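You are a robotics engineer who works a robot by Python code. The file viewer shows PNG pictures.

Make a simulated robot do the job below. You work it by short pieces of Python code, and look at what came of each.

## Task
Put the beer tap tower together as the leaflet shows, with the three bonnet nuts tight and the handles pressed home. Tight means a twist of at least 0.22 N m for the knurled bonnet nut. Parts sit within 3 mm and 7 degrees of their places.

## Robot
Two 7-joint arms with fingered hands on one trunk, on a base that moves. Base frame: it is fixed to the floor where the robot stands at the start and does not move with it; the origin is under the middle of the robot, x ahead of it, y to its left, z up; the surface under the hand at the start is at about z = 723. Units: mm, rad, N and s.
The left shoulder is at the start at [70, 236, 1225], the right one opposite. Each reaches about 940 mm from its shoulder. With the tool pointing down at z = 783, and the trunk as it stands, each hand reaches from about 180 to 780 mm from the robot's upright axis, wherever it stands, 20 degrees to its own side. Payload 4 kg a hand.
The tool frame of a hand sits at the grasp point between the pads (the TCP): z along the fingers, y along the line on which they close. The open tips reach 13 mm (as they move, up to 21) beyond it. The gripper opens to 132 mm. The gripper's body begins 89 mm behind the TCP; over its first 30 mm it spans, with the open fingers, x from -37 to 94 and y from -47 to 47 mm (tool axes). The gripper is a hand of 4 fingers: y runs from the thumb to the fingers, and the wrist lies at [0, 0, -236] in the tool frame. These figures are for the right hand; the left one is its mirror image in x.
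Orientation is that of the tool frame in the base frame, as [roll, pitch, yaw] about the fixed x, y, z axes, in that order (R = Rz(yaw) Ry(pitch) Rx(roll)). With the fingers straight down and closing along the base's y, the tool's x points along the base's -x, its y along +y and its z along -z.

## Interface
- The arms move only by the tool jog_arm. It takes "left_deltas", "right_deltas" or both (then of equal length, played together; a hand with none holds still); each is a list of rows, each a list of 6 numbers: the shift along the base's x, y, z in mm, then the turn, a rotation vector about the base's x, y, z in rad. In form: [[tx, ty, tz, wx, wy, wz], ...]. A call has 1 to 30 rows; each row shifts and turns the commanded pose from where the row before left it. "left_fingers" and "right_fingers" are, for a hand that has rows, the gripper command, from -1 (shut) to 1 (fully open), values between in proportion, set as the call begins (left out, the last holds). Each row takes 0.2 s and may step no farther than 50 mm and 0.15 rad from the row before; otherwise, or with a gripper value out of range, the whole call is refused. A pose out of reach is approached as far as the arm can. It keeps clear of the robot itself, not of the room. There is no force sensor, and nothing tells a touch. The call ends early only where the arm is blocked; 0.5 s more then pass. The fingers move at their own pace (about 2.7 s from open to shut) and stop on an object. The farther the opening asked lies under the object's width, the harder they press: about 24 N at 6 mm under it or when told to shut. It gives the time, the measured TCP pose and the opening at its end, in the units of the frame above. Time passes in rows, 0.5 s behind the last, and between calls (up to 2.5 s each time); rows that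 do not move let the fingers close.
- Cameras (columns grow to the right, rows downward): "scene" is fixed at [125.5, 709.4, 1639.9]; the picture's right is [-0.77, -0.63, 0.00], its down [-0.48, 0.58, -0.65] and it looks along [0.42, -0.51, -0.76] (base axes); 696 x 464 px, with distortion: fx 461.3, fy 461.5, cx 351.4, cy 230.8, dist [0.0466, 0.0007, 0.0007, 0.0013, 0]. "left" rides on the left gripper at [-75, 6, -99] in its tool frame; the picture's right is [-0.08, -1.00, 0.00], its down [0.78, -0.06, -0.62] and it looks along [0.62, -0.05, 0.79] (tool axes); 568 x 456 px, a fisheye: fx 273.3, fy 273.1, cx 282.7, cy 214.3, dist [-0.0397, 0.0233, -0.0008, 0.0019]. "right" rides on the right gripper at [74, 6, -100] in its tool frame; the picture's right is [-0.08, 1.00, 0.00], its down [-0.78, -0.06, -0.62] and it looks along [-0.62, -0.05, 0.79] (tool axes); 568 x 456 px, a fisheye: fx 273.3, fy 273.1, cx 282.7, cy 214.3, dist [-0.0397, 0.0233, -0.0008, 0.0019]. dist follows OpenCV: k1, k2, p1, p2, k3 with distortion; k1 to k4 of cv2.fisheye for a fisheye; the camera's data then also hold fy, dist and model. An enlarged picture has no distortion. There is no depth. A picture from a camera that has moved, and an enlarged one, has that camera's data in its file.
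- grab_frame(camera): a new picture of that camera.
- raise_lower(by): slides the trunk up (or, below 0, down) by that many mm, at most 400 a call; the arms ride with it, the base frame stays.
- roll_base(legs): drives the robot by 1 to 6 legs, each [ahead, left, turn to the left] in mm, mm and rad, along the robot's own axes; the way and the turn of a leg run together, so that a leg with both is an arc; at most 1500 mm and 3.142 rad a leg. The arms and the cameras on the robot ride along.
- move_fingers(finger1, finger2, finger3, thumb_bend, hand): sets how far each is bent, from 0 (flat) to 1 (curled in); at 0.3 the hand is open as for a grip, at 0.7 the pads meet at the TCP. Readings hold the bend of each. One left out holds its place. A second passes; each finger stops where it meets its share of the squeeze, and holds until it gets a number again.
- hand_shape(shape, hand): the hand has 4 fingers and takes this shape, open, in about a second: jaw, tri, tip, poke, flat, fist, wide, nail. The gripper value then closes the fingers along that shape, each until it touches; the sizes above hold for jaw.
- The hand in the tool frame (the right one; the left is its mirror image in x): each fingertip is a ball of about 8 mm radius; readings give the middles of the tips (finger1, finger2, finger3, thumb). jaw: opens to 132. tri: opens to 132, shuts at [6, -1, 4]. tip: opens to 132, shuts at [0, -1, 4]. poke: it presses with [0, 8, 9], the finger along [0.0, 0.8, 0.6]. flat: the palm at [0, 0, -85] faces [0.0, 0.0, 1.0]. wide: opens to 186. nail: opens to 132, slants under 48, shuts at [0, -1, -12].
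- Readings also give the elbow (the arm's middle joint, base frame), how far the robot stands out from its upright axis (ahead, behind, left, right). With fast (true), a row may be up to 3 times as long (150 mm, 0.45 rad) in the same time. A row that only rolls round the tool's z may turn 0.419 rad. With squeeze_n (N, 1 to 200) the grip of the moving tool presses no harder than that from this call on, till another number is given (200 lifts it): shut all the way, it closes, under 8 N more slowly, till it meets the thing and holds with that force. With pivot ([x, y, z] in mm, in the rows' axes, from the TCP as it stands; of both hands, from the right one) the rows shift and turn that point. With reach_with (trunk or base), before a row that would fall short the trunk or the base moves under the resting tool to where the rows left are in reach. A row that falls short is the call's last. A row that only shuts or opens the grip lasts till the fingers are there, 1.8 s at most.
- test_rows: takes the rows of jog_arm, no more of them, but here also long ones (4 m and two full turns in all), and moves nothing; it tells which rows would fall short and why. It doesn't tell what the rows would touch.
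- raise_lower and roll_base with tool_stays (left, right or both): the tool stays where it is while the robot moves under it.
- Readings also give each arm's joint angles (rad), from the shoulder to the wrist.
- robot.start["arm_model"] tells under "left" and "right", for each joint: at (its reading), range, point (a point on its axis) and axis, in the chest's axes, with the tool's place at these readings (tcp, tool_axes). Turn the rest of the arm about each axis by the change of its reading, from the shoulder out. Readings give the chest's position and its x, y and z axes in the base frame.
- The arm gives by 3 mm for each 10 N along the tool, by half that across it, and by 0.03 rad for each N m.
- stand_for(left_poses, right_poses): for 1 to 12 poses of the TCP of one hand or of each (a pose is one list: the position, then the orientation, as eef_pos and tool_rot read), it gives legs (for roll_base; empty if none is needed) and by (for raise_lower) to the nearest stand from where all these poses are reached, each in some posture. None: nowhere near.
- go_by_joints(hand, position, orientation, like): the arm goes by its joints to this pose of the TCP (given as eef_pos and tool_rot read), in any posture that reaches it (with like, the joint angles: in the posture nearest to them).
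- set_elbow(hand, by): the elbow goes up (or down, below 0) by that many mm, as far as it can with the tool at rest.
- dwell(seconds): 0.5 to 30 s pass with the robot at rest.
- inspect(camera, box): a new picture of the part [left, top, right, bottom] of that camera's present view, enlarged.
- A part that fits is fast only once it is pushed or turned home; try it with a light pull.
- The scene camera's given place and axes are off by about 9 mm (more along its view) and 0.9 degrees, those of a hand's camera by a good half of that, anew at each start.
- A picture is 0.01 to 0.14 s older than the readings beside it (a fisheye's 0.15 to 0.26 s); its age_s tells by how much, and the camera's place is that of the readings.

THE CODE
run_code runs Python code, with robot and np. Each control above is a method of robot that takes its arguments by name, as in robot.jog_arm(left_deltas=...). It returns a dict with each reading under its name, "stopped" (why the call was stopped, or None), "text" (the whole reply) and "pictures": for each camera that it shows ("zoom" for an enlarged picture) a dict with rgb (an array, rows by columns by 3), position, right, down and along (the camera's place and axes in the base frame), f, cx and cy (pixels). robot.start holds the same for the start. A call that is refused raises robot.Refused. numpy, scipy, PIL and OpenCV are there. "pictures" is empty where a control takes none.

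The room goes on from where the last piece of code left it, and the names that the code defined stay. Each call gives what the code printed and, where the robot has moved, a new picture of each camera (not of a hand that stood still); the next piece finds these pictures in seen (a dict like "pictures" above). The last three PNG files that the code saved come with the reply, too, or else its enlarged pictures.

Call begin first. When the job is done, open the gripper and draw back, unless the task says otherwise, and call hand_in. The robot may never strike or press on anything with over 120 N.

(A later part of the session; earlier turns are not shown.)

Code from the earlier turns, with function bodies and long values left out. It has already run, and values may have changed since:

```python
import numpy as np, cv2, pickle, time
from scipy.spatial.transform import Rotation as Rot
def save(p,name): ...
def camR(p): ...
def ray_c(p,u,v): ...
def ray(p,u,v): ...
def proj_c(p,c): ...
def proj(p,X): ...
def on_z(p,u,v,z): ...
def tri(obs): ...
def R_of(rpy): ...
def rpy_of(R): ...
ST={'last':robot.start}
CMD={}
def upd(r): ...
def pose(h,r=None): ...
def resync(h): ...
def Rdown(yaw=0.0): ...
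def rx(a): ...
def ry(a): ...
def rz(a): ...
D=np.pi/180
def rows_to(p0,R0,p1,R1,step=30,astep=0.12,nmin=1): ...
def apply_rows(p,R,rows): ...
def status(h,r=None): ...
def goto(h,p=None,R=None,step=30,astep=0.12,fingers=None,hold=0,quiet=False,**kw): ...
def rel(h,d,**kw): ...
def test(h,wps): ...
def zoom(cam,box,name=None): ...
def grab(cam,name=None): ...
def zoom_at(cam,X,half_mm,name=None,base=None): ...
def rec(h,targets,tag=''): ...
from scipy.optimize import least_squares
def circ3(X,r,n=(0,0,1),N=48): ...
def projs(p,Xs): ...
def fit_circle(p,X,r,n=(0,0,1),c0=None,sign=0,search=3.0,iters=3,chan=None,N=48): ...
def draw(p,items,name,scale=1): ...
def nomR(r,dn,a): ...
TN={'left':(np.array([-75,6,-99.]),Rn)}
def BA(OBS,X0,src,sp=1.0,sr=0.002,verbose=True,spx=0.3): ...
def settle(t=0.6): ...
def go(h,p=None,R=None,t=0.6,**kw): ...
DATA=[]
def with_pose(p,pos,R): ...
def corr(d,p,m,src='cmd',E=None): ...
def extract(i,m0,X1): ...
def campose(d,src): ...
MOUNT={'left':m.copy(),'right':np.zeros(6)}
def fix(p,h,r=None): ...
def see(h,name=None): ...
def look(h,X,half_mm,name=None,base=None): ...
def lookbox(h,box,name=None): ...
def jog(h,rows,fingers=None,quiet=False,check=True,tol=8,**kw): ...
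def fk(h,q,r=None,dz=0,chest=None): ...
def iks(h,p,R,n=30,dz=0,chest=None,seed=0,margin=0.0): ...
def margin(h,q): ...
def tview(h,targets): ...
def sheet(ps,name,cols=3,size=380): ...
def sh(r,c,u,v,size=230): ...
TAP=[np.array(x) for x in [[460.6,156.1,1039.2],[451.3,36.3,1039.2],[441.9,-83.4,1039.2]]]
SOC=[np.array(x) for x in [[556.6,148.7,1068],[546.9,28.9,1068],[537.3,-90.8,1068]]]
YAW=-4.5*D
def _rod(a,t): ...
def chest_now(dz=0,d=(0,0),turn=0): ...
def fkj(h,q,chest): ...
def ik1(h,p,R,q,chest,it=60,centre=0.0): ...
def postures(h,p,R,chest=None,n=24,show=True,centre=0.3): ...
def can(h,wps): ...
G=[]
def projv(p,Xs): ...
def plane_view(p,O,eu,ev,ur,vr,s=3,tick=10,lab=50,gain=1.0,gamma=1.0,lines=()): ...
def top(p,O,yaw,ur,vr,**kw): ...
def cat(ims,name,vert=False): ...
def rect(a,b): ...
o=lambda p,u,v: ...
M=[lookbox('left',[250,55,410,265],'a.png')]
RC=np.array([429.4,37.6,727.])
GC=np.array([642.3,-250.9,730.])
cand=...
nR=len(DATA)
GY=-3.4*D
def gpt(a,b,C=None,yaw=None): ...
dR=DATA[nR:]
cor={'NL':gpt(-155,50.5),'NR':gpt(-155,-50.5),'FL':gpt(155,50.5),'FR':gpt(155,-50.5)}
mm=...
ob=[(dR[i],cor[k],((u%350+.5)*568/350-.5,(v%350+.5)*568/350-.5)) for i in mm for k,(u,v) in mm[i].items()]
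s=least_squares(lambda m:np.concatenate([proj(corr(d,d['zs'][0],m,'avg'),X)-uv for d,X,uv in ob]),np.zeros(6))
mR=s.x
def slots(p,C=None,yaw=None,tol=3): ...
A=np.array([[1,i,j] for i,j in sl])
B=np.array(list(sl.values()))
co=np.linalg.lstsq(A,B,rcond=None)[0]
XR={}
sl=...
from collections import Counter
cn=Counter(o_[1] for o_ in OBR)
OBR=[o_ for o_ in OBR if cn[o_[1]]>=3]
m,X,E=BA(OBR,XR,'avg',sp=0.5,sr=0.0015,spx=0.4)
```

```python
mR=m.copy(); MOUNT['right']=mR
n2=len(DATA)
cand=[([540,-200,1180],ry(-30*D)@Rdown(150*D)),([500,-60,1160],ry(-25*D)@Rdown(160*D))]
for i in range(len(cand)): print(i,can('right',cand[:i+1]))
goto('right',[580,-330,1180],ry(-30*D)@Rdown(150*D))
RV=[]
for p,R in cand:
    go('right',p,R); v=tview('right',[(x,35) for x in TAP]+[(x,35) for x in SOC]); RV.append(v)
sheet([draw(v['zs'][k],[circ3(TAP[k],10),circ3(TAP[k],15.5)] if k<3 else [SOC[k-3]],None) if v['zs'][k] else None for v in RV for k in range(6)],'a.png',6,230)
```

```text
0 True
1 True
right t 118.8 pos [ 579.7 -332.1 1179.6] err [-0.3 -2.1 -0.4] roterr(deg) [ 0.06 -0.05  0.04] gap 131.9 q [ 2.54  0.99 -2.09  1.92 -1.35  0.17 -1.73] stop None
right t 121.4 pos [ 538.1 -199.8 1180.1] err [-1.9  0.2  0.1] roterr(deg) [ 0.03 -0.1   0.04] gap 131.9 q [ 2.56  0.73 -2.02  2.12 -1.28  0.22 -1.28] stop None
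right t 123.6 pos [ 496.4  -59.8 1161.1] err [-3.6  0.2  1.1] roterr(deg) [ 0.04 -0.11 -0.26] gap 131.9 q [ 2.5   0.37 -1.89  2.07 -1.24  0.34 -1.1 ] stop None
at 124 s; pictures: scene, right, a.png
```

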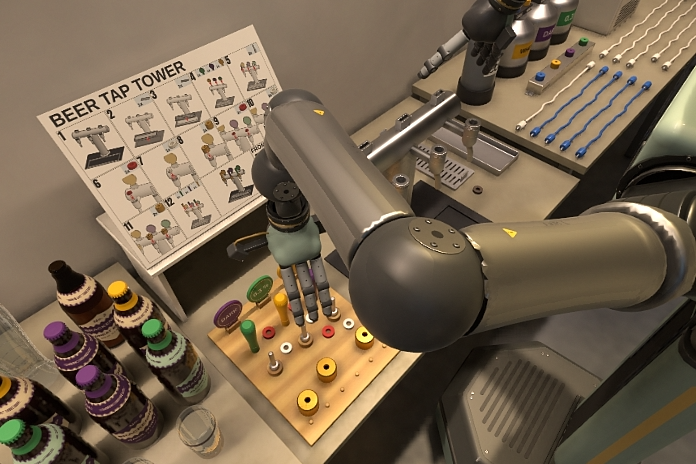

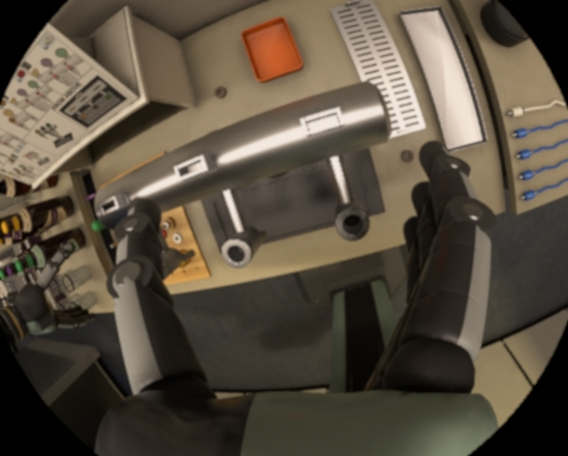

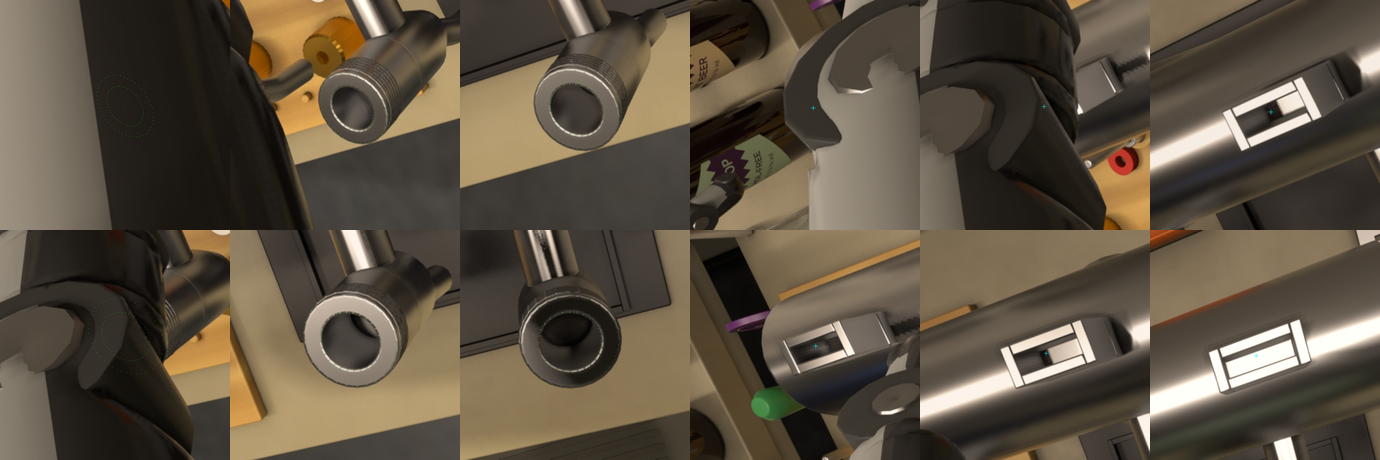

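```python
views=[]
for n,d in enumerate(dR):
    p=corr(d,d['zs'][0],mR,'avg'); sl=slots(p,tol=4); print(len(sl),end=' ')
    views.append((campose(d,'avg'),[(np.array([1,*k])@co,ray_c(p,*proj(p,X)),1) for k,X in sl.items()]))
for v in RV:
    L_=[]
    for k in (1,2):
        p=v['zs'][k]; c,s_,rms=fit_circle(p,TAP[k],10,search=8,iters=5); print('tap',k,c-proj(p,TAP[k]),s_,rms); L_+=[(TAP[k],ray_c(p,*c),0)]*3
    Rm=Rot.from_rotvec(mR[3:]).as_matrix(); R0=camR(p)@Rm.T; views.append(((p['position']-R0@mR[:3],R0),L_))
def f(x):
    m=x[:6]; g=x[6:9]; res=list(g/0.8); Rm=Rot.from_rotvec(m[3:]).as_matrix()
    for i,((p,R),L_) in enumerate(views):
        e=x[9+6*i:15+6*i]; res+=list(e[:3]/.45)+list(e[3:]/.0012); pc=p+R@m[:3]+e[:3]; Rc=Rot.from_rotvec(e[3:]).as_matrix()@R@Rm
        if not L_: continue
        V=(np.array([X+g*w for X,r_,w in L_])-pc)@Rc; V/=np.linalg.norm(V,axis=1)[:,None]; res+=list(((V-np.array([r_ for X,r_,w in L_]))*600/0.6).ravel())
    return np.array(res)
s=least_squares(f,np.r_[mR,np.zeros(3+6*len(views))],loss='soft_l1',x_scale='jac'); cov=np.linalg.inv(s.jac.T@s.jac)
print(s.cost,s.x[:3],s.x[3:6]/D,'grid off',s.x[6:9],'sd',np.sqrt(np.diag(cov))[:3]); print(s.x[9:].reshape(-1,6)[:,:3])
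MOUNT['right']=s.x[:6].copy()
goto('right',[560,-300,1180],ry(-30*D)@Rdown(150*D))
go('right',[540,-330,980],Rdown(90*D))
def tips(h): 
    r=ST['last']; print(r[h+'_shape'],'gap',r[h+'_finger_gap'],'bend',r[h+'_bend'],np.array(r[h+'_fingertips']).tolist())
def grip(h,v,n=1,**kw):
    r=jog(h,[[0]*6]*n,fingers=v,quiet=True,**kw); return r
for shp in ['jaw','tri','tip','nail']:
    upd(robot.hand_shape(shape=shp,hand='right')); tips('right')
    for v in (0.6,0.0,-0.5,-0.8,-1):
        grip('right',v,2); print('  ',v,end=' '); tips('right')
    grip('right',1,2)
```

```text
40 38 36 38 40 38 38 tap 1 [-2.03  0.91] 0.9530936720324801 0.30492674154602467
tap 2 [-2.14 -1.07] 0.9907312384090002 0.31283171519236896
tap 1 [ 2.22 -1.35] 1.0006140188532042 0.36077525592826937
tap 2 [5.85 2.36] 1.0004785849024085 0.5069627726545922
59.03230788023039 [-0.89 -0.89 -2.55] [ 0.24  0.05 -0.04] grid off [ 1.11 -2.45 -1.29] sd [0.46 0.49 0.51]
[[-0.01  0.02  0.25]
 [-0.55  0.32  0.01]
 [ 0.11 -0.11 -0.22]
 [ 0.01  0.19  0.24]
 [-0.3  -0.39  0.14]
 [ 0.13  0.14 -0.49]
 [ 0.18  0.05  0.18]
 [-0.15 -0.02 -0.07]
 [ 0.08  0.51 -0.32]]
right t 126.0 pos [ 559.5 -301.6 1178.7] err [-0.5 -1.6 -1.3] roterr(deg) [-0.05  0.16 -0.  ] gap 131.9 q [ 2.6   0.94 -2.14  2.02 -1.31  0.2  -1.6 ] stop None
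right t 129.1 pos [ 538.8 -332.3  979.1] err [-1.2 -2.3 -0.9] roterr(deg) [ 0.06  0.03 -0.01] gap 131.9 q [ 2.16  0.83 -2.23  1.73 -1.3   0.35 -0.75] stop None
jaw gap 131.9 bend [0.3, 0.3, 0.3, 0.3] [[23.3, 73.9, 4.8], [-0.2, 75.2, 5.0], [-23.0, 74.0, 5.4], [0.1, -74.3, 4.7]]
   0.6 jaw gap 103.1 bend [0.38, 0.38, 0.38, 0.39] [[23.2, 61.1, 5.1], [0.1, 60.9, 4.9], [-22.7, 59.8, 5.0], [-0.3, -62.3, 3.3]]
   0.0 jaw gap 66.3 bend [0.5, 0.5, 0.5, 0.5] [[23.5, 40.8, 4.0], [0.1, 41.0, 4.5], [-23.0, 40.9, 5.2], [-0.2, -43.1, 3.6]]
   -0.5 jaw gap 30.6 bend [0.6, 0.6, 0.6, 0.61] [[23.2, 23.2, 5.1], [-0.1, 24.3, 4.8], [-23.0, 23.2, 5.9], [0.2, -24.9, 4.4]]
   -0.8 jaw gap 13.7 bend [0.66, 0.66, 0.66, 0.66] [[22.8, 14.0, 5.3], [0.1, 14.1, 4.5], [-23.2, 14.6, 5.0], [0.0, -15.7, 3.4]]
   -1 jaw gap 0.1 bend [0.76, 0.68, 0.76, 0.7] [[23.1, -5.1, 0.6], [0.4, 11.6, 6.2], [-22.7, -5.5, 0.5], [-0.1, 1.3, 0.8]]
tri gap 131.5 bend [0.3, 0.3, 0.05, 0.29] [[23.4, 73.1, 6.5], [-0.2, 73.6, 5.0], [-22.9, 98.4, -9.5], [0.3, -76.4, 2.9]]
   0.6 tri gap 101.6 bend [0.38, 0.38, 0.01, 0.4] [[23.7, 59.5, 4.6], [-0.3, 59.6, 4.7], [-23.4, 102.9, -11.0], [0.1, -61.7, 3.0]]
   0.0 tri gap 66.8 bend [0.5, 0.5, 0.02, 0.49] [[23.4, 39.6, 4.8], [-0.5, 40.7, 4.5], [-22.8, 101.5, -11.9], [0.0, -44.1, 4.2]]
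   -0.5 tri gap 32.0 bend [0.61, 0.61, 0.0, 0.6] [[23.2, 23.9, 4.7], [-0.6, 24.0, 4.5], [-22.5, 103.1, -13.2], [-0.2, -26.0, 3.6]]
   -0.8 tri gap 13.2 bend [0.66, 0.66, 0.02, 0.66] [[23.1, 14.0, 4.7], [0.0, 13.7, 5.4], [-23.2, 101.2, -9.7], [-1.0, -15.0, 2.5]]
   -1 tri gap 0.0 bend [0.78, 0.7, 0.07, 0.71] [[22.9, -8.6, -1.5], [0.2, 8.3, 5.9], [-23.2, 96.7, -6.9], [0.2, -3.4, 1.7]]
tip gap 131.6 bend [0.02, 0.3, 0.02, 0.26] [[22.4, 100.8, -11.3], [0.1, 73.9, 5.0], [-22.4, 102.0, -11.3], [0.4, -75.9, 4.1]]
   0.6 tip gap 101.3 bend [0.05, 0.39, 0.01, 0.39] [[23.2, 99.2, -9.7], [-0.2, 60.0, 5.7], [-22.4, 102.0, -11.3], [-0.2, -63.9, 3.6]]
   0.0 tip gap 65.4 bend [0.02, 0.5, 0.02, 0.5] [[22.3, 101.2, -9.6], [-0.5, 40.5, 5.4], [-23.2, 100.2, -10.3], [-0.4, -43.3, 2.7]]
   -0.5 tip gap 32.4 bend [0.03, 0.6, 0.05, 0.6] [[23.6, 101.3, -11.2], [0.2, 23.8, 5.3], [-23.0, 97.1, -7.7], [-1.1, -25.5, 3.0]]
   -0.8 tip gap 12.7 bend [0.01, 0.66, 0.02, 0.66] [[23.0, 103.3, -11.8], [0.0, 14.0, 5.1], [-22.9, 101.2, -10.7], [0.1, -16.4, 2.9]]
   -1 tip gap 0.0 bend [0.07, 0.71, 0.08, 0.71] [[23.2, 97.2, -7.6], [-0.7, 5.4, 5.2], [-23.1, 96.4, -5.2], [-0.2, -5.4, 2.7]]
nail gap 131.8 bend [0.0, 0.3, 0.0, 0.28] [[23.1, 102.9, -12.6], [0.7, 73.8, 4.8], [-23.6, 102.2, -13.5], [0.4, -76.3, 3.7]]
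   0.6 nail gap 101.8 bend [0.03, 0.38, 0.02, 0.4] [[23.2, 99.2, -9.8], [0.9, 60.3, 5.4], [-22.7, 100.6, -11.2], [0.6, -61.8, 3.8]]
   0.0 nail gap 65.7 bend [0.02, 0.55, 0.05, 0.47] [[23.2, 101.2, -10.8], [0.2, 35.1, 0.4], [-23.3, 98.2, -7.8], [0.8, -39.0, 0.7]]
   -0.5 nail gap 32.9 bend [0.01, 0.65, 0.02, 0.47] [[23.8, 102.0, -10.8], [-0.5, 24.2, -11.4], [-23.4, 102.3, -12.5], [-0.8, -26.7, -12.9]]
   -0.8 nail gap 12.9 bend [0.02, 0.72, 0.01, 0.56] [[23.2, 99.9, -9.6], [0.1, 13.3, -10.5], [-22.9, 100.8, -11.9], [-0.2, -16.8, -12.2]]
   -1 nail gap 0.1 bend [0.08, 0.77, 0.1, 0.89] [[23.0, 95.5, -6.9], [0.6, 4.0, -12.3], [-23.3, 94.3, -5.1], [0.5, -7.1, -13.6]]
at 171 s; pictures: scene, right
```

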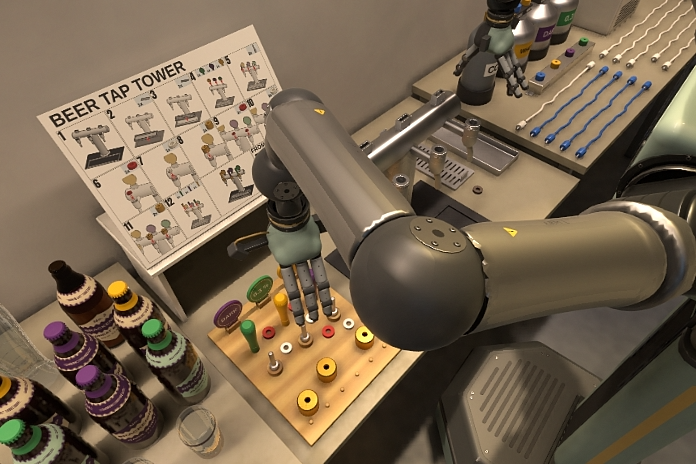

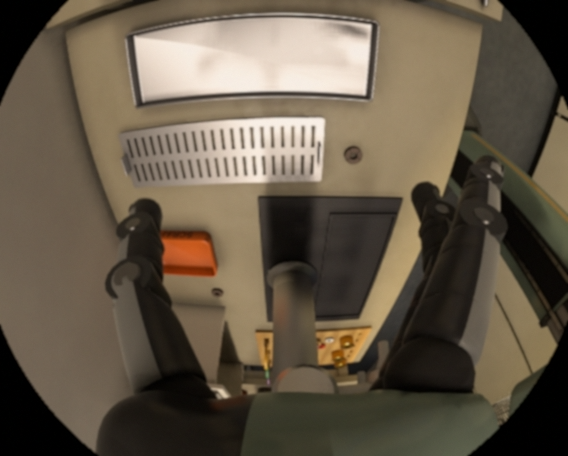

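```python
upd(robot.hand_shape(shape='jaw',hand='right'))
TC=np.array([578.5,-386.,747.]); TY=-4.5*D
EV=rz(YAW)@np.array([1.,0,0]); EU=rz(YAW)@np.array([0,-1.,0]); EZ=np.array([0,0,1.])
def Tw(v,u,z): return np.array([RC[0],RC[1],0])+v*EV+u*EU+z*EZ
tilt=5*D
Rg=Rdown(TY)@rx(tilt)
print('tool y',Rg[:,1],'tool z',Rg[:,2])
go('right',[560,-386,900],Rdown(TY+20*D))
b=see('right'); p1=look('right',TC,170,base=b)
go('right',[578,-386,850],Rdown(TY))
b=see('right'); p2=look('right',TC,150,base=b)
cat([top(p,TC,TY,(-75,75),(-175,175),s=2.5,lines=[rect(53.5,158.5)]) for p in (p1,p2,b,G[2][0])],'a.png')
```

```text
tool y [ 0.08  0.99 -0.09] tool z [-0.01 -0.09 -1.  ]
right t 175.4 pos [ 559.7 -387.9  898.5] err [-0.3 -1.9 -1.5] roterr(deg) [0.13 0.09 0.  ] gap 132.1 q [ 1.92  0.89 -2.16  1.54 -1.25  0.22  0.35] stop None
right t 177.0 pos [ 576.3 -390.   848.4] err [-1.7 -4.  -1.6] roterr(deg) [ 0.02 -0.12 -0.  ] gap 132.1 q [ 1.77  0.85 -2.12  1.42 -1.19  0.18  0.65] stop None
at 177 s; pictures: scene, right, a.png
```

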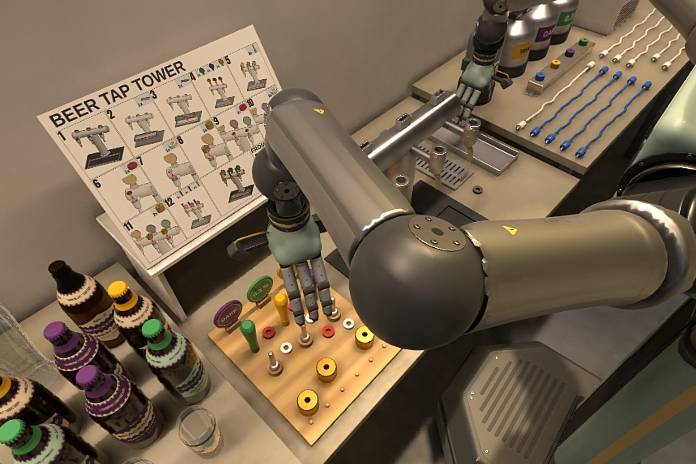

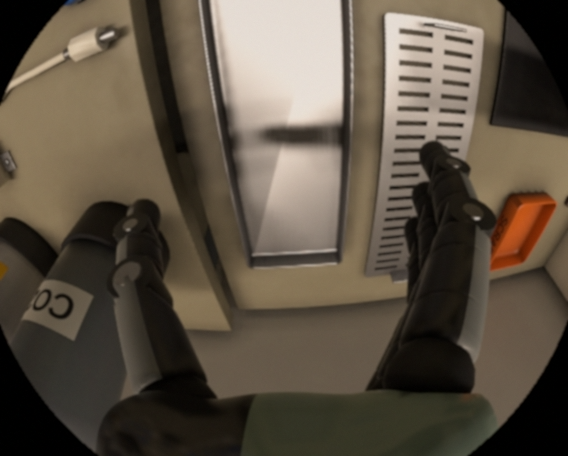

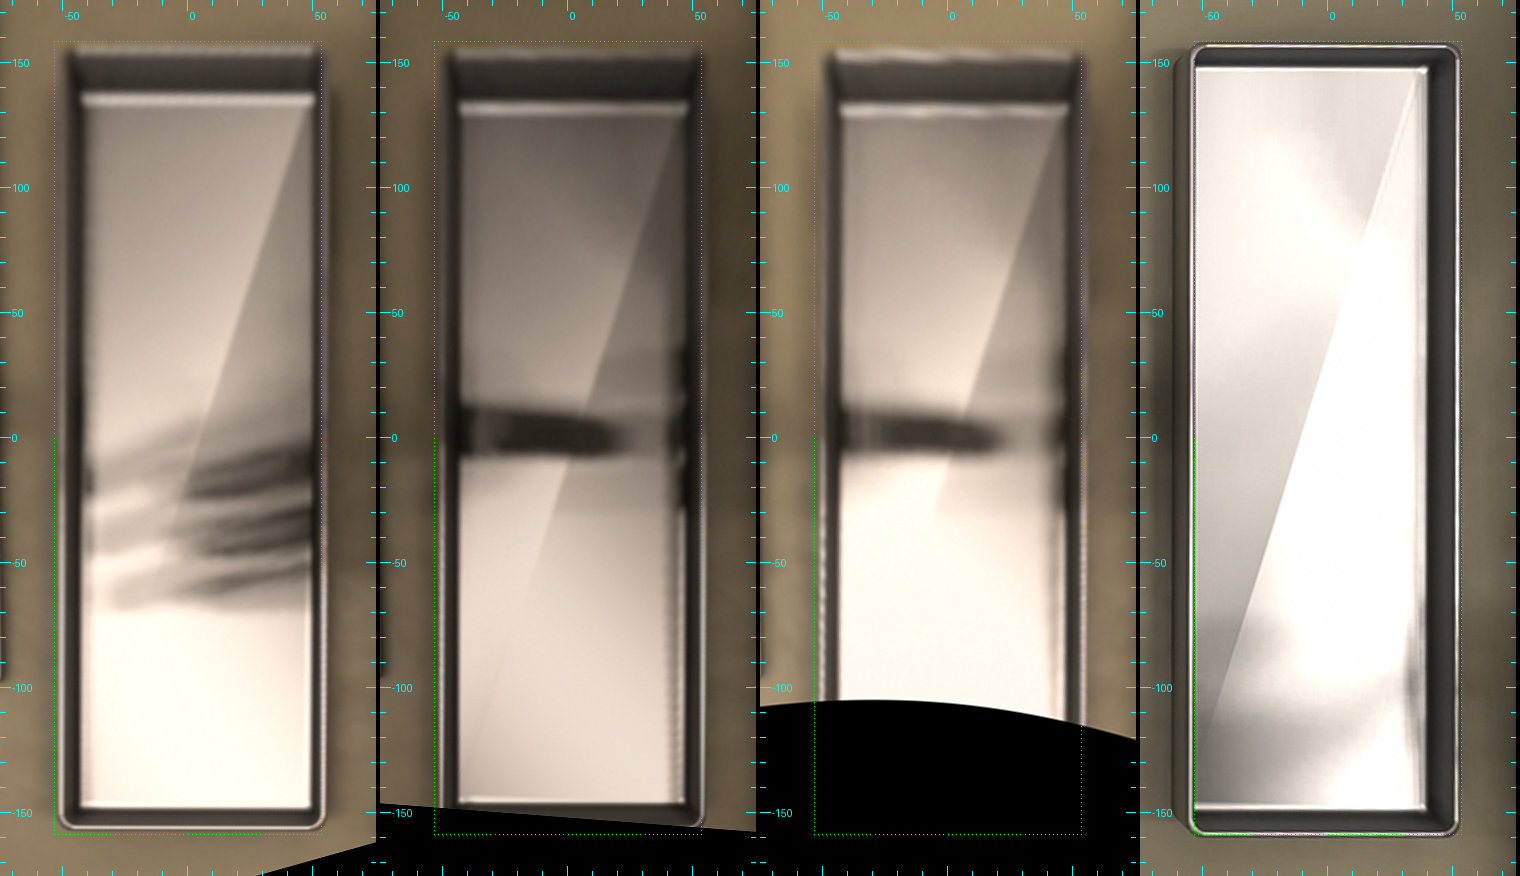

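```python
CMD['right']=(CMD['right'][0]+[-1.2,-2.3,-0.8],CMD['right'][1])
Rg=Rdown(TY)@rx(3*D)
Rp=Rdown(YAW+90*D)@rx(5*D)
print(Rp[:,2])
path=[([577.5,-387,739.5],Rg),([577.5,-387,800],Rg),([500,-340,800],Rg),([430,-300,800],Rdown(TY+45*D)@rx(4*D)),(Tw(-70,300,800),Rp),(Tw(-70,150,790),Rp),(Tw(-70,0,775),Rp),(Tw(-45,0,750),Rp)]
print(can('right',path))
q=np.array(ST['last']['right_joint angles'])
for p,R in path:
    q,P=ik1('right',np.array(p,float),R,q,chest_now(),centre=0.3); print(q,P[3].round(0),P[5].round(0))
go('right',[577.5,-387,775],Rg,fingers=0.95)
go('right',[577.5,-387,743],Rg,step=10)
tips('right')
```

```text
[ 0.09 -0.01 -1.  ]
True
[ 1.48  0.74 -2.04  1.23 -1.08  0.06  0.61] [ 344. -450. 1190.] [ 578. -375.  976.]
[ 1.65  0.78 -2.12  1.35 -1.14  0.12  0.67] [ 338. -461. 1233.] [ 578. -375. 1036.]
[ 1.69  0.89 -2.13  1.74 -1.15 -0.03  0.91] [ 311. -489. 1240.] [ 501. -328. 1036.]
[ 1.68  0.96 -2.12  2.06 -1.15 -0.22  0.35] [ 294. -505. 1236.] [ 419. -287. 1036.]
[ 1.61  1.   -2.13  2.38 -1.16 -0.44 -0.19] [ 281. -515. 1220.] [ 315. -254. 1035.]
[ 1.66  0.37 -2.16  2.24 -1.09 -0.36  0.3 ] [ 405. -337. 1240.] [ 327. -105. 1025.]
[ 1.61 -0.07 -2.09  1.89 -1.1  -0.2   0.43] [ 416. -185. 1227.] [ 339.   45. 1010.]
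[ 1.53 -0.04 -2.09  1.78 -1.1  -0.22  0.3 ] [ 416. -196. 1199.] [364.  43. 985.]
right t 178.6 pos [ 578.  -388.4  775.9] err [ 0.5 -1.4  0.9] roterr(deg) [-0.01  0.06 -0.06] gap 127.8 q [ 1.64  0.76 -2.17  1.33 -1.07  0.13  0.68] stop None
right t 180.5 pos [ 576.7 -387.1  743.6] err [-0.8 -0.1  0.6] roterr(deg) [-0.01  0.06 -0.06] gap 127.8 q [ 1.57  0.73 -2.17  1.28 -1.02  0.12  0.67] stop None
jaw gap 127.8 bend [0.31, 0.31, 0.31, 0.31] [[23.3, 72.2, 5.0], [0.7, 71.9, 4.9], [-22.7, 71.8, 4.9], [0.0, -74.0, 4.2]]
at 180 s; pictures: scene, right
```

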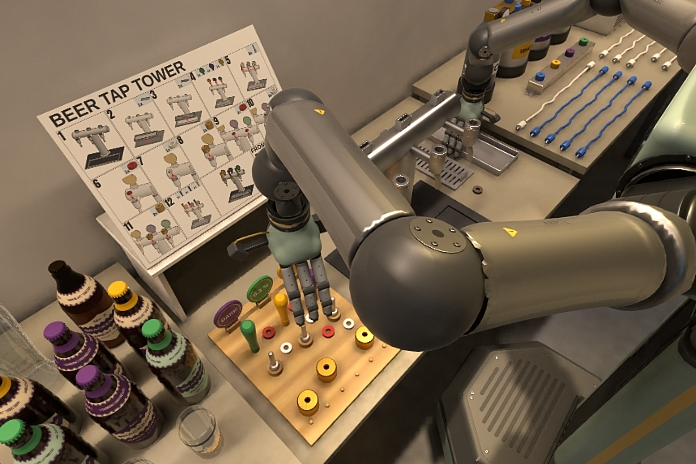

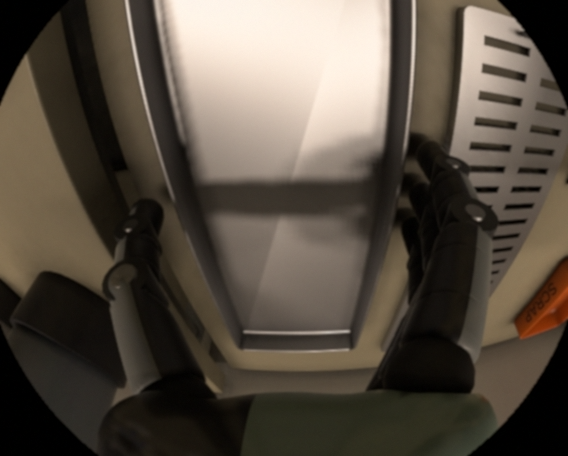

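```python
def tp(h,b=None):
    b=b or grab(h); R=camR(b)@TN[h][1].T; p=np.array(b['position'])-R@TN[h][0]; a,Rm=pose(h)
    R=Rot.from_matrix([R,Rm]).mean().as_matrix(); return (np.array(b['position'])-R@TN[h][0]+a)/2,R
for z in (741,739.5,738,736.5,735):
    goto('right',[577.5,-387,z],quiet=True); settle(0.5)
    b=see('right'); zz=lookbox('right',[440,0,560,120])
    print(z,tp('right')[0],np.array(ST['last']['right_fingertips'])[:,2],np.array(ST['last']['right_fingertips'])[:,1])
    g=zz['rgb'].astype(np.float32).mean(2)
    if z<741: print('    shift',cv2.phaseCorrelate(g0,g,cv2.createHanningWindow(g.shape[::-1],cv2.CV_32F))[0])
    g0=g
```

```text
741 [ 577.8  -386.62  740.94] [5.  4.9 4.9 4.2] [ 72.2  71.9  71.8 -74. ]
739.5 [ 577.48 -385.93  739.19] [5.  4.9 4.9 4.2] [ 72.2  71.9  71.8 -74. ]
    shift (4.002441762229296, -0.026117032252727768)
738 [ 577.54 -386.7   737.19] [5.  4.9 4.9 4.2] [ 72.2  71.9  71.8 -74. ]
    shift (6.404329480869137, -2.933416369040458)
736.5 [ 577.55 -386.1   735.99] [5.  4.9 4.9 4.2] [ 72.2  71.9  71.8 -74. ]
    shift (2.3338772334940927, 1.006472776835949)
735 [ 577.16 -386.7   736.01] [5.  4.9 4.9 4.2] [ 72.2  71.9  71.8 -74. ]
    shift (2.087959282098268, -0.3289123791962538)
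at 186 s; pictures: scene, right, 412_zoom.png, 418_zoom.png, 424_zoom.png
```

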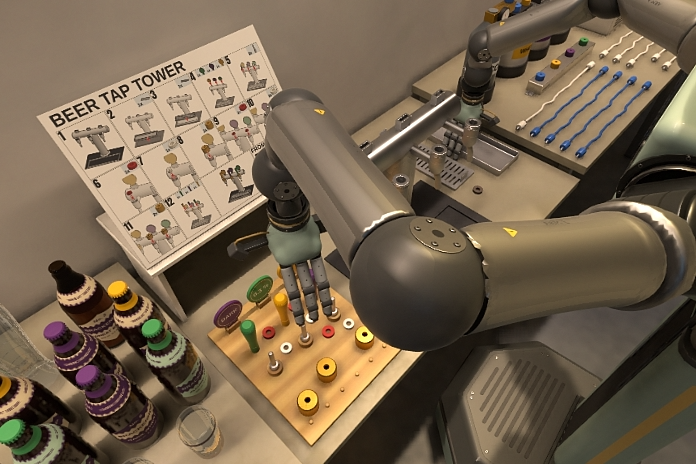

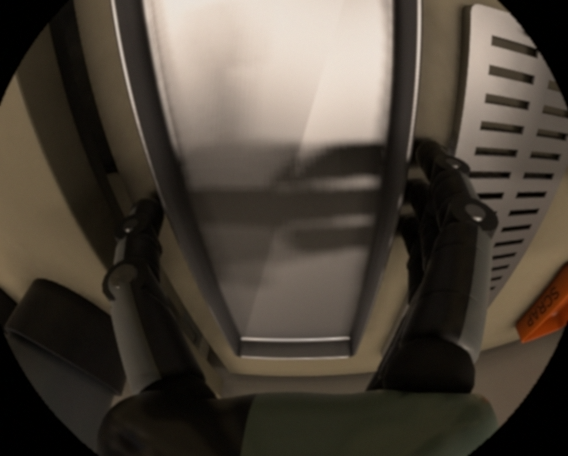

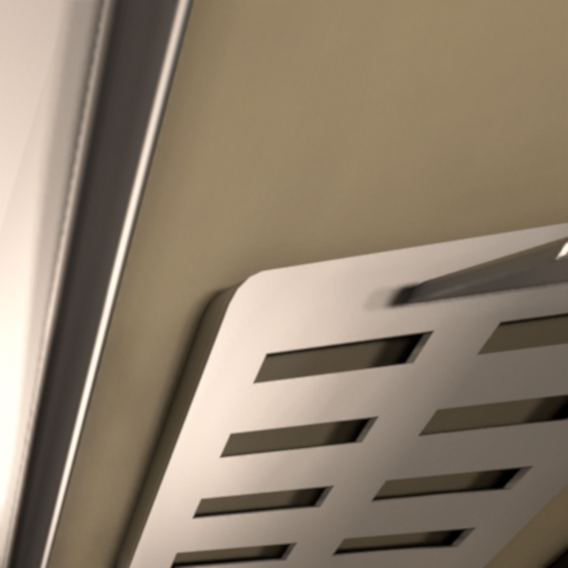

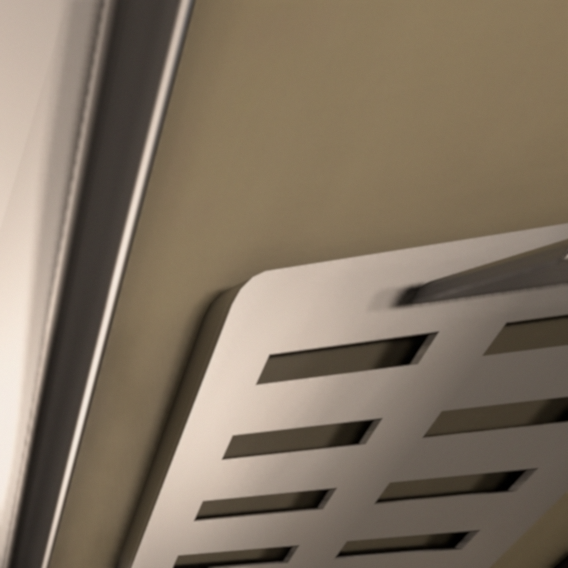

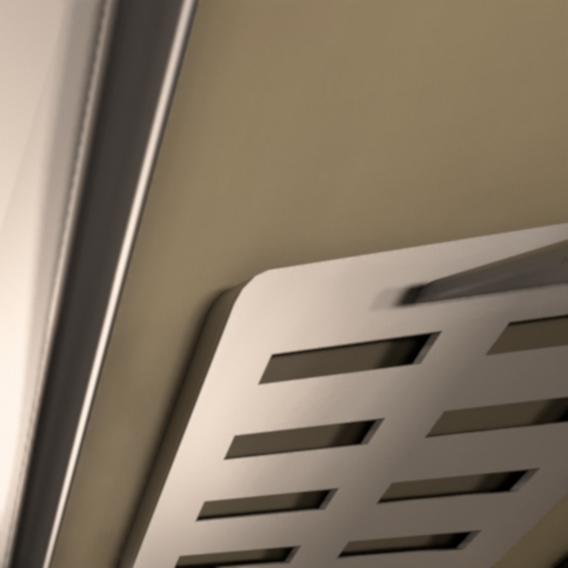

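```python
goto('right',[577.5,-387,738.5],quiet=True)
grip('right',-1,3,squeeze_n=22); tips('right')
go('right',[577.5,-387,765],step=8); tips('right')
b=see('right')
zoom('scene',[400,90,540,200],'a.png')
```

```text
jaw gap 104.6 bend [0.39, 0.39, 0.39, 0.38] [[23.2, 59.5, 6.0], [-0.1, 58.8, 5.2], [-23.2, 58.0, 5.6], [0.5, -64.6, 4.1]]
right t 190.6 pos [ 576.6 -384.7  764.1] err [-0.9  2.3 -0.9] roterr(deg) [0.11 0.16 0.05] gap 103.8 q [ 1.6   0.75 -2.15  1.32 -1.06  0.12  0.67] stop None
jaw gap 103.8 bend [0.39, 0.39, 0.39, 0.38] [[23.2, 59.5, 6.0], [-0.1, 58.8, 5.2], [-23.2, 58.0, 5.6], [0.5, -64.6, 4.1]]
at 191 s; pictures: scene, right, a.png
```

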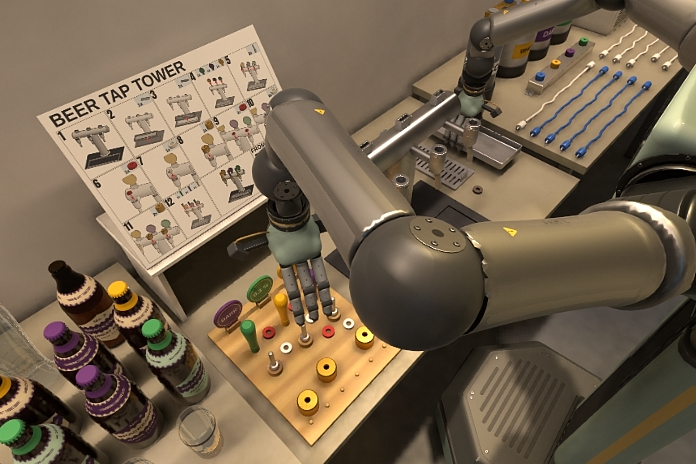

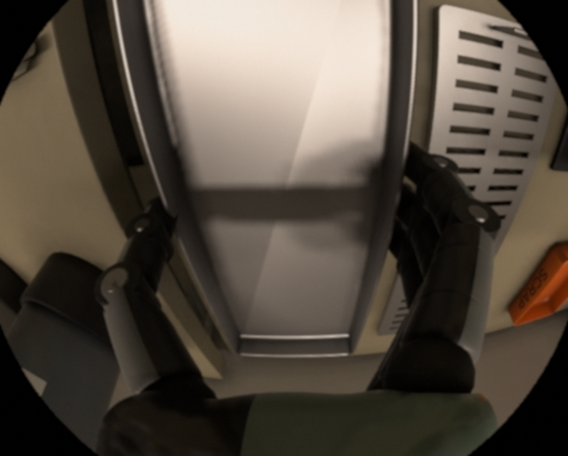

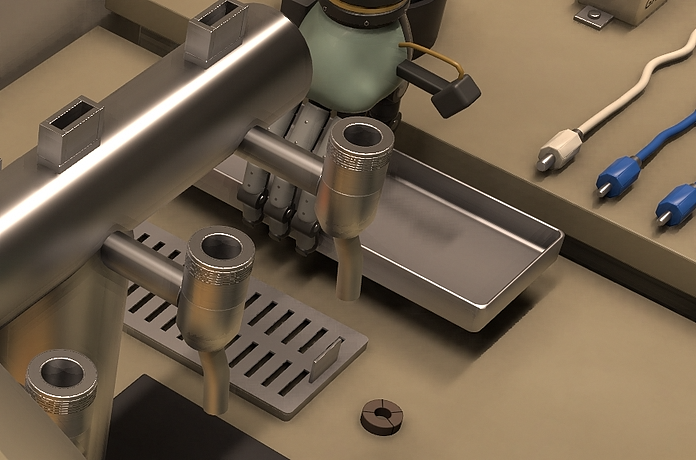

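```python
lib8=r'''
def segd(a,b,c,d):
    t=np.linspace(0,1,40)[:,None]; P=a+(b-a)*t; e=d-c; s=np.clip((P-c)@e/max(e@e,1e-9),0,1)[:,None]
    return np.linalg.norm(P-(c+s*e),axis=1).min()
def obstacles():
    O={}
    for k,t in enumerate(TAP):
        O['tap%d'%k]=(t+[0,0,TOPH[k]-10],t+[0,0,-45],17); O['spout%d'%k]=(t+[0,0,-60],t+[0,0,-95]-13*EV,8)
        if BADGE[k]: O['badge%d'%k]=(SOC[k]+[0,0,40],SOC[k]+[0,0,41],36)
    O['bar']=(SOC[0]+[0,0,-52]-25*EU,SOC[2]+[0,0,-52]+25*EU,38); O['col']=(SOC[1]*[1,1,0]+[0,0,730],SOC[1]+[0,0,-60],35)
    return O
TOPH=[0,0,0]; BADGE=[0,0,0]
def clear(h,q=None,chest=None,show=True):
    q=ST['last'][h+'_joint angles'] if q is None else q
    p,R,P,_=fkj(h,np.array(q,float),chest or chest_now()); sx=1 if h=='right' else -1
    L={'upper':(P[1],P[3],60),'fore':(P[3],P[5],46),'hand':(P[5],p+R@[0,0,-120],45),'cam':(p+R@[sx*40,0,-120],p+R@[sx*80,0,-105],20)}
    out=sorted((segd(a,b,c,d)-r-r2,n,m) for n,(a,b,r) in L.items() for m,(c,d,r2) in obstacles().items())
    if show: print('  clear',h,[(round(d),n,m) for d,n,m in out[:3]],'elbow',P[3].round(0))
    return out[0][0]
'''
open('lib8.py','w').write(lib8); exec(lib8)
for p,R in path[1:5]:
    goto('right',p,R,step=20,astep=0.08); clear('right')
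go('left',[440,340,950],Rdown(90*D))
tips('right')
```

```text
right t 191.4 pos [ 578.1 -385.4  800.7] err [0.6 1.6 0.7] roterr(deg) [0.11 0.11 0.11] gap 103.8 q [ 1.67  0.78 -2.14  1.37 -1.13  0.12  0.68] stop None
  clear right [(178, 'fore', 'bar'), (179, 'hand', 'bar'), (219, 'cam', 'bar')] elbow [ 338. -462. 1237.]
right t 192.8 pos [ 500.8 -337.8  798.5] err [ 0.8  2.2 -1.5] roterr(deg) [-0.01  0.    0.17] gap 103.8 q [ 1.67  0.9  -2.09  1.75 -1.16 -0.05  0.91] stop None
  clear right [(132, 'fore', 'bar'), (133, 'hand', 'bar'), (188, 'fore', 'tap2')] elbow [ 309. -492. 1236.]
right t 195.2 pos [ 429.6 -299.3  799.3] err [-0.4  0.7 -0.7] roterr(deg) [ 0.15  0.2  -0.02] gap 103.8 q [ 1.69  0.96 -2.13  2.06 -1.15 -0.22  0.34] stop None
  clear right [(127, 'fore', 'bar'), (127, 'hand', 'bar'), (145, 'fore', 'tap2')] elbow [ 293. -507. 1239.]
right t 197.6 pos [ 336.4 -256.5  800.6] err [ 0.32 -0.52  0.6 ] roterr(deg) [ 0.24  0.13 -0.21] gap 103.8 q [ 1.63  1.01 -2.14  2.4  -1.16 -0.44 -0.19] stop None
  clear right [(153, 'hand', 'tap2'), (153, 'hand', 'spout2'), (154, 'fore', 'tap2')] elbow [ 277. -518. 1222.]
left t 199.7 pos [437.  340.1 950.1] err [-3.   0.1  0.1] roterr(deg) [-0.23  0.26  0.1 ] gap 131.7 q [ 2.27  1.05 -2.34  2.12 -1.28  0.2  -0.6 ] stop None
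jaw gap 103.8 bend [0.39, 0.39, 0.39, 0.38] [[23.2, 59.5, 6.0], [-0.1, 58.8, 5.2], [-23.2, 58.0, 5.6], [0.5, -64.6, 4.1]]
at 200 s; pictures: scene, right, left
```

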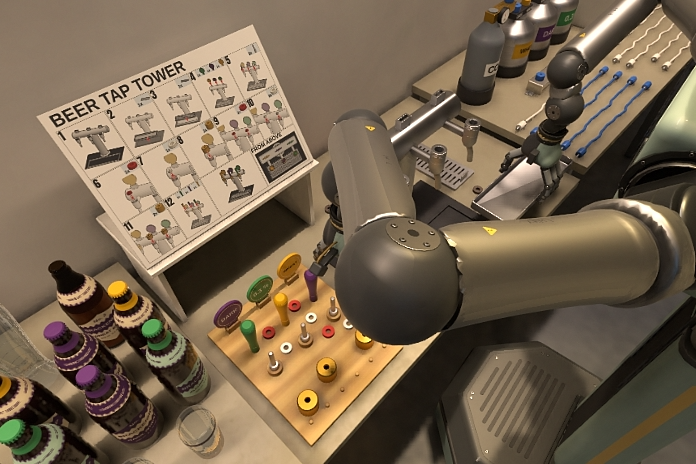

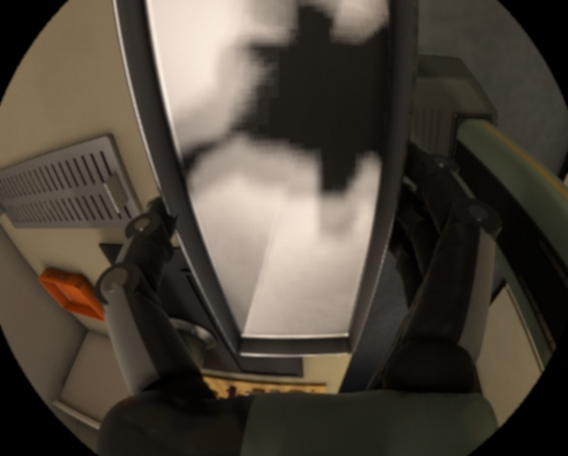

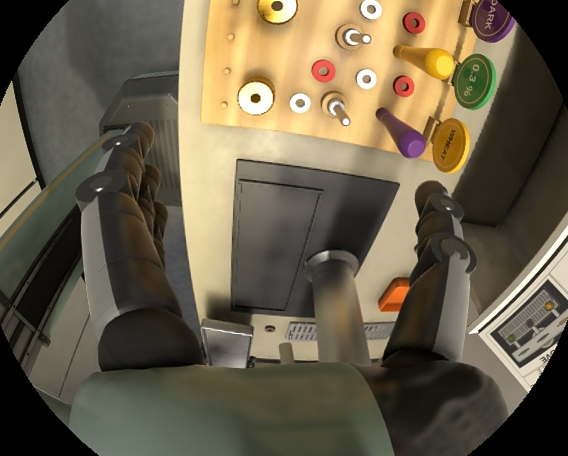

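```python
def swivel(h,p,R,q0,chest=None,n=12,dq=0.12):
    chest=chest or chest_now(); p=np.array(p,float); q,P=ik1(h,p,R,q0,chest,centre=0.3); out=[(0,q,P)]
    for sg in (1,-1):
        qq=q.copy(); prev=None
        for i in range(n):
            J=fkj(h,qq,chest)[3]; nv=np.linalg.svd(J)[2][-1]
            nv=nv*(sg*np.sign(nv[2]) if prev is None else np.sign(nv@prev)); prev=nv
            q2=qq+dq*nv
            if margin(h,q2).min()<0: break
            s=ik1(h,p,R,q2,chest)
            if s is None: break
            qq=s[0]; out.append((sg*(i+1),qq,s[1]))
    return sorted(out,key=lambda a:a[0])
q0=np.array([1.53,-0.04,-2.09,1.78,-1.1,-0.22,0.3])
for dz in (0,80):
    print('dz',dz)
    for k,q,P in swivel('right',Tw(-48,0,748),Rp,q0,chest_now(dz),dq=0.2): print(k,q,end=''); clear('right',q,chest_now(dz))
```

```text
dz 0
-5 [ 1.91 -0.39 -2.53  1.84 -0.5   0.    0.62]  clear right [(21, 'hand', 'spout1'), (26, 'fore', 'tap1'), (29, 'hand', 'tap1')] elbow [ 375.  -87. 1310.]
-4 [ 1.84 -0.31 -2.45  1.83 -0.63 -0.03  0.55]  clear right [(21, 'hand', 'spout1'), (25, 'fore', 'tap1'), (29, 'hand', 'tap1')] elbow [ 390. -112. 1294.]
-3 [ 1.77 -0.23 -2.37  1.82 -0.75 -0.07  0.48]  clear right [(21, 'hand', 'spout1'), (24, 'fore', 'tap1'), (29, 'hand', 'tap1')] elbow [ 401. -136. 1273.]
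-2 [ 1.69 -0.16 -2.28  1.81 -0.87 -0.12  0.42]  clear right [(21, 'hand', 'spout1'), (23, 'fore', 'tap1'), (29, 'hand', 'tap1')] elbow [ 409. -158. 1250.]
-1 [ 1.61 -0.1  -2.18  1.79 -0.99 -0.17  0.36]  clear right [(21, 'hand', 'spout1'), (23, 'fore', 'tap1'), (24, 'fore', 'tap2')] elbow [ 414. -178. 1224.]
0 [ 1.52 -0.04 -2.09  1.78 -1.1  -0.23  0.31]  clear right [(15, 'fore', 'tap2'), (21, 'hand', 'spout1'), (24, 'fore', 'tap1')] elbow [ 415. -196. 1197.]
1 [ 1.43  0.01 -1.98  1.76 -1.21 -0.3   0.25]  clear right [(7, 'fore', 'tap2'), (21, 'hand', 'spout1'), (24, 'fore', 'tap1')] elbow [ 413. -210. 1168.]
2 [ 1.34  0.04 -1.88  1.74 -1.32 -0.37  0.21]  clear right [(2, 'fore', 'tap2'), (21, 'hand', 'spout1'), (25, 'fore', 'tap1')] elbow [ 407. -222. 1140.]
3 [ 1.24  0.07 -1.77  1.72 -1.42 -0.44  0.17]  clear right [(2, 'fore', 'tap2'), (21, 'hand', 'spout1'), (26, 'fore', 'tap1')] elbow [ 398. -230. 1111.]
dz 80
-5 [ 1.61 -0.34 -2.55  1.64 -0.61 -0.1   0.46]  clear right [(21, 'hand', 'spout1'), (24, 'fore', 'tap1'), (29, 'hand', 'tap1')] elbow [ 393. -105. 1297.]
-4 [ 1.55 -0.26 -2.46  1.63 -0.72 -0.14  0.38]  clear right [(21, 'hand', 'spout1'), (24, 'fore', 'tap1'), (29, 'hand', 'tap1')] elbow [ 401. -129. 1279.]
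-3 [ 1.48 -0.19 -2.36  1.62 -0.83 -0.2   0.3 ]  clear right [(21, 'hand', 'spout1'), (24, 'fore', 'tap1'), (29, 'hand', 'tap1')] elbow [ 405. -151. 1259.]
-2 [ 1.41 -0.12 -2.26  1.6  -0.93 -0.26  0.23]  clear right [(21, 'hand', 'spout1'), (24, 'fore', 'tap1'), (29, 'hand', 'tap1')] elbow [ 405. -172. 1236.]
-1 [ 1.33 -0.06 -2.15  1.58 -1.02 -0.33  0.15]  clear right [(21, 'hand', 'spout1'), (23, 'fore', 'tap2'), (25, 'fore', 'tap1')] elbow [ 402. -191. 1212.]
0 [ 1.25 -0.01 -2.04  1.57 -1.11 -0.4   0.09]  clear right [(18, 'fore', 'tap2'), (21, 'hand', 'spout1'), (26, 'fore', 'tap1')] elbow [ 396. -206. 1188.]
1 [ 1.17  0.03 -1.93  1.55 -1.2  -0.48  0.02]  clear right [(15, 'fore', 'tap2'), (21, 'hand', 'spout1'), (26, 'fore', 'tap1')] elbow [ 386. -219. 1163.]
2 [ 1.08  0.06 -1.81  1.53 -1.27 -0.56 -0.04]  clear right [(16, 'fore', 'tap2'), (21, 'hand', 'spout1'), (27, 'fore', 'tap1')] elbow [ 374. -229. 1139.]
3 [ 0.99  0.09 -1.69  1.51 -1.35 -0.65 -0.1 ]  clear right [(19, 'fore', 'tap2'), (21, 'hand', 'spout1'), (28, 'fore', 'tap1')] elbow [ 360. -236. 1116.]
4 [ 0.9   0.1  -1.57  1.49 -1.42 -0.74 -0.15]  clear right [(21, 'hand', 'spout1'), (25, 'fore', 'tap2'), (28, 'fore', 'tap1')] elbow [ 344. -239. 1094.]
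at 200 s; pictures: none, as the robot has not moved
```

```python
goto('right',Tw(-85,150,790),Rp,step=20); clear('right')
goto('right',Tw(-85,0,770),Rp,step=20); clear('right')
r=upd(robot.set_elbow(hand='right',by=40)); status('right'); clear('right')
go('right',Tw(-55,0,760),Rp,step=10); clear('right')
b=see('left'); p=look('left',Tw(-30,-20,735),170,'b.png',b)
ztop=CMD['right'][0][2]+4.5
def uvrect(v0,u0,a,b_): return [(u0+x,v0+y) for x,y in rect(a,b_)]
cat([top(p,Tw(0,0,ztop),YAW,(-190,190),(-130,70),s=2.5,gamma=.7,lines=[uvrect(-55,0,160,54)]),top(p,Tw(0,0,729),YAW,(-190,190),(-130,70),s=2.5,gamma=.6,lines=[uvrect(0,0,162,56.5)])],'a.png',True)
```

```text
right t 202.2 pos [ 332.8 -104.7  790.8] err [-0.09  0.57  0.8 ] roterr(deg) [ 0.14  0.26 -0.15] gap 103.8 q [ 1.53  0.42 -2.03  2.28 -1.25 -0.41  0.33] stop None
  clear right [(60, 'hand', 'spout2'), (67, 'hand', 'tap2'), (68, 'fore', 'tap2')] elbow [ 398. -353. 1204.]
right t 204.2 pos [345.5  46.4 771.3] err [0.84 2.13 1.3 ] roterr(deg) [-0.09  0.33 -0.27] gap 103.7 q [ 1.49 -0.03 -1.98  1.91 -1.25 -0.28  0.43] stop None
  clear right [(38, 'fore', 'tap2'), (55, 'fore', 'tap1'), (57, 'hand', 'spout1')] elbow [ 415. -196. 1189.]
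right t 205.2 pos [344.5  46.1 771.3] err [-0.16  1.83  1.3 ] roterr(deg) [-0.15  0.22 -0.27] gap 103.7 q [ 1.63 -0.1  -2.11  1.93 -1.08 -0.2   0.49] stop None
  clear right [(52, 'fore', 'tap2'), (55, 'fore', 'tap1'), (57, 'hand', 'spout1')] elbow [ 413. -174. 1231.]
right t 207.0 pos [375.2  42.1 759. ] err [ 0.63  0.18 -1.  ] roterr(deg) [-0.16  0.17 -0.1 ] gap 103.7 q [ 1.62 -0.07 -2.13  1.84 -1.05 -0.18  0.39] stop None
  clear right [(28, 'hand', 'spout1'), (30, 'fore', 'tap1'), (32, 'fore', 'tap2')] elbow [ 416. -183. 1226.]
at 207 s; pictures: scene, right, b.png, a.png
```

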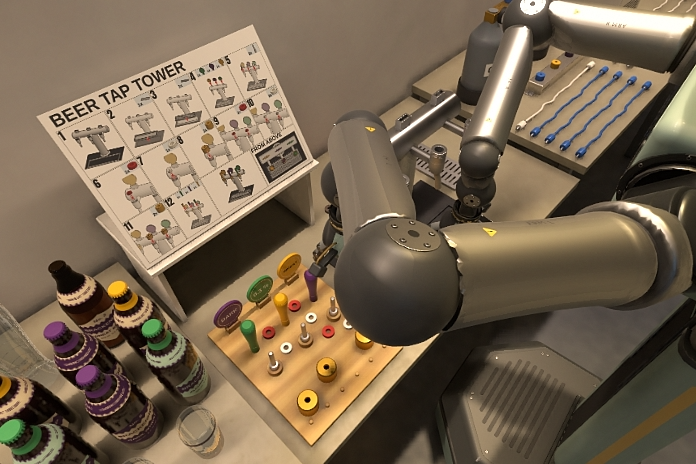

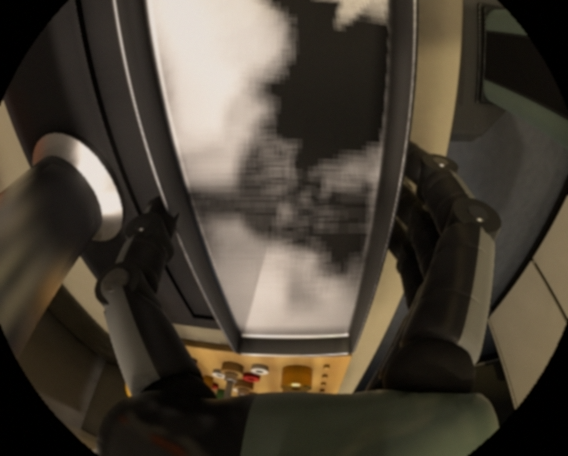

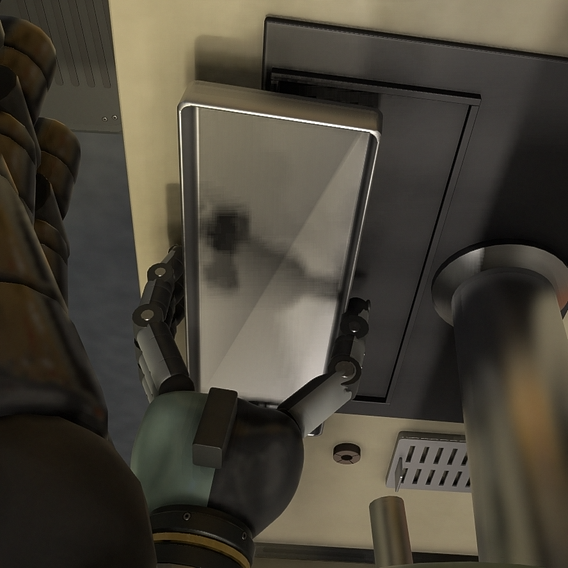

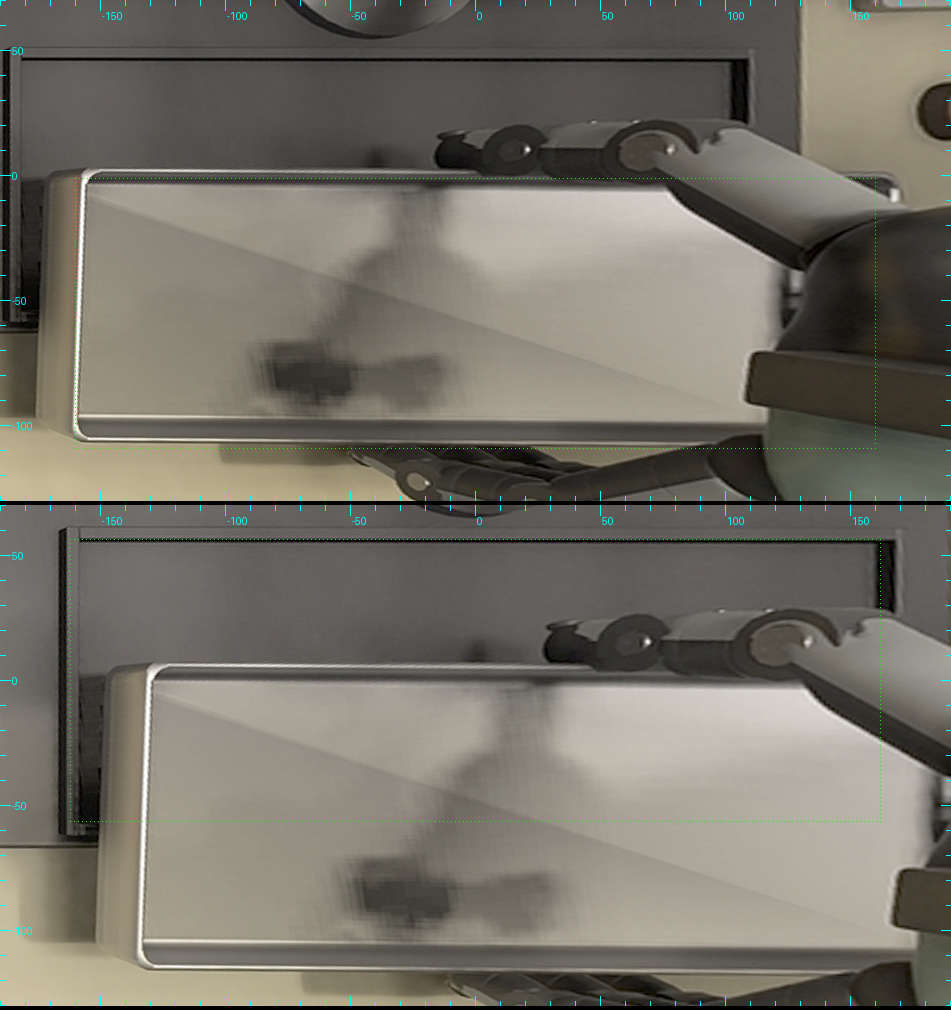

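```python
go('right',Tw(-45,0,749),Rp,step=5); clear('right')
b=see('left'); p=look('left',Tw(-30,-160,735),70,'a.png',b); p2=look('left',Tw(0,160,735),70,'b.png',b)
```

```text
right t 208.7 pos [383.9  41.1 749.9] err [-0.64 -0.03  0.9 ] roterr(deg) [-0.14  0.4  -0.27] gap 103.7 q [ 1.6  -0.07 -2.15  1.8  -1.03 -0.18  0.35] stop None
  clear right [(20, 'hand', 'spout1'), (22, 'fore', 'tap2'), (23, 'fore', 'tap1')] elbow [ 415. -185. 1220.]
at 209 s; pictures: scene, right, a.png, b.png
```

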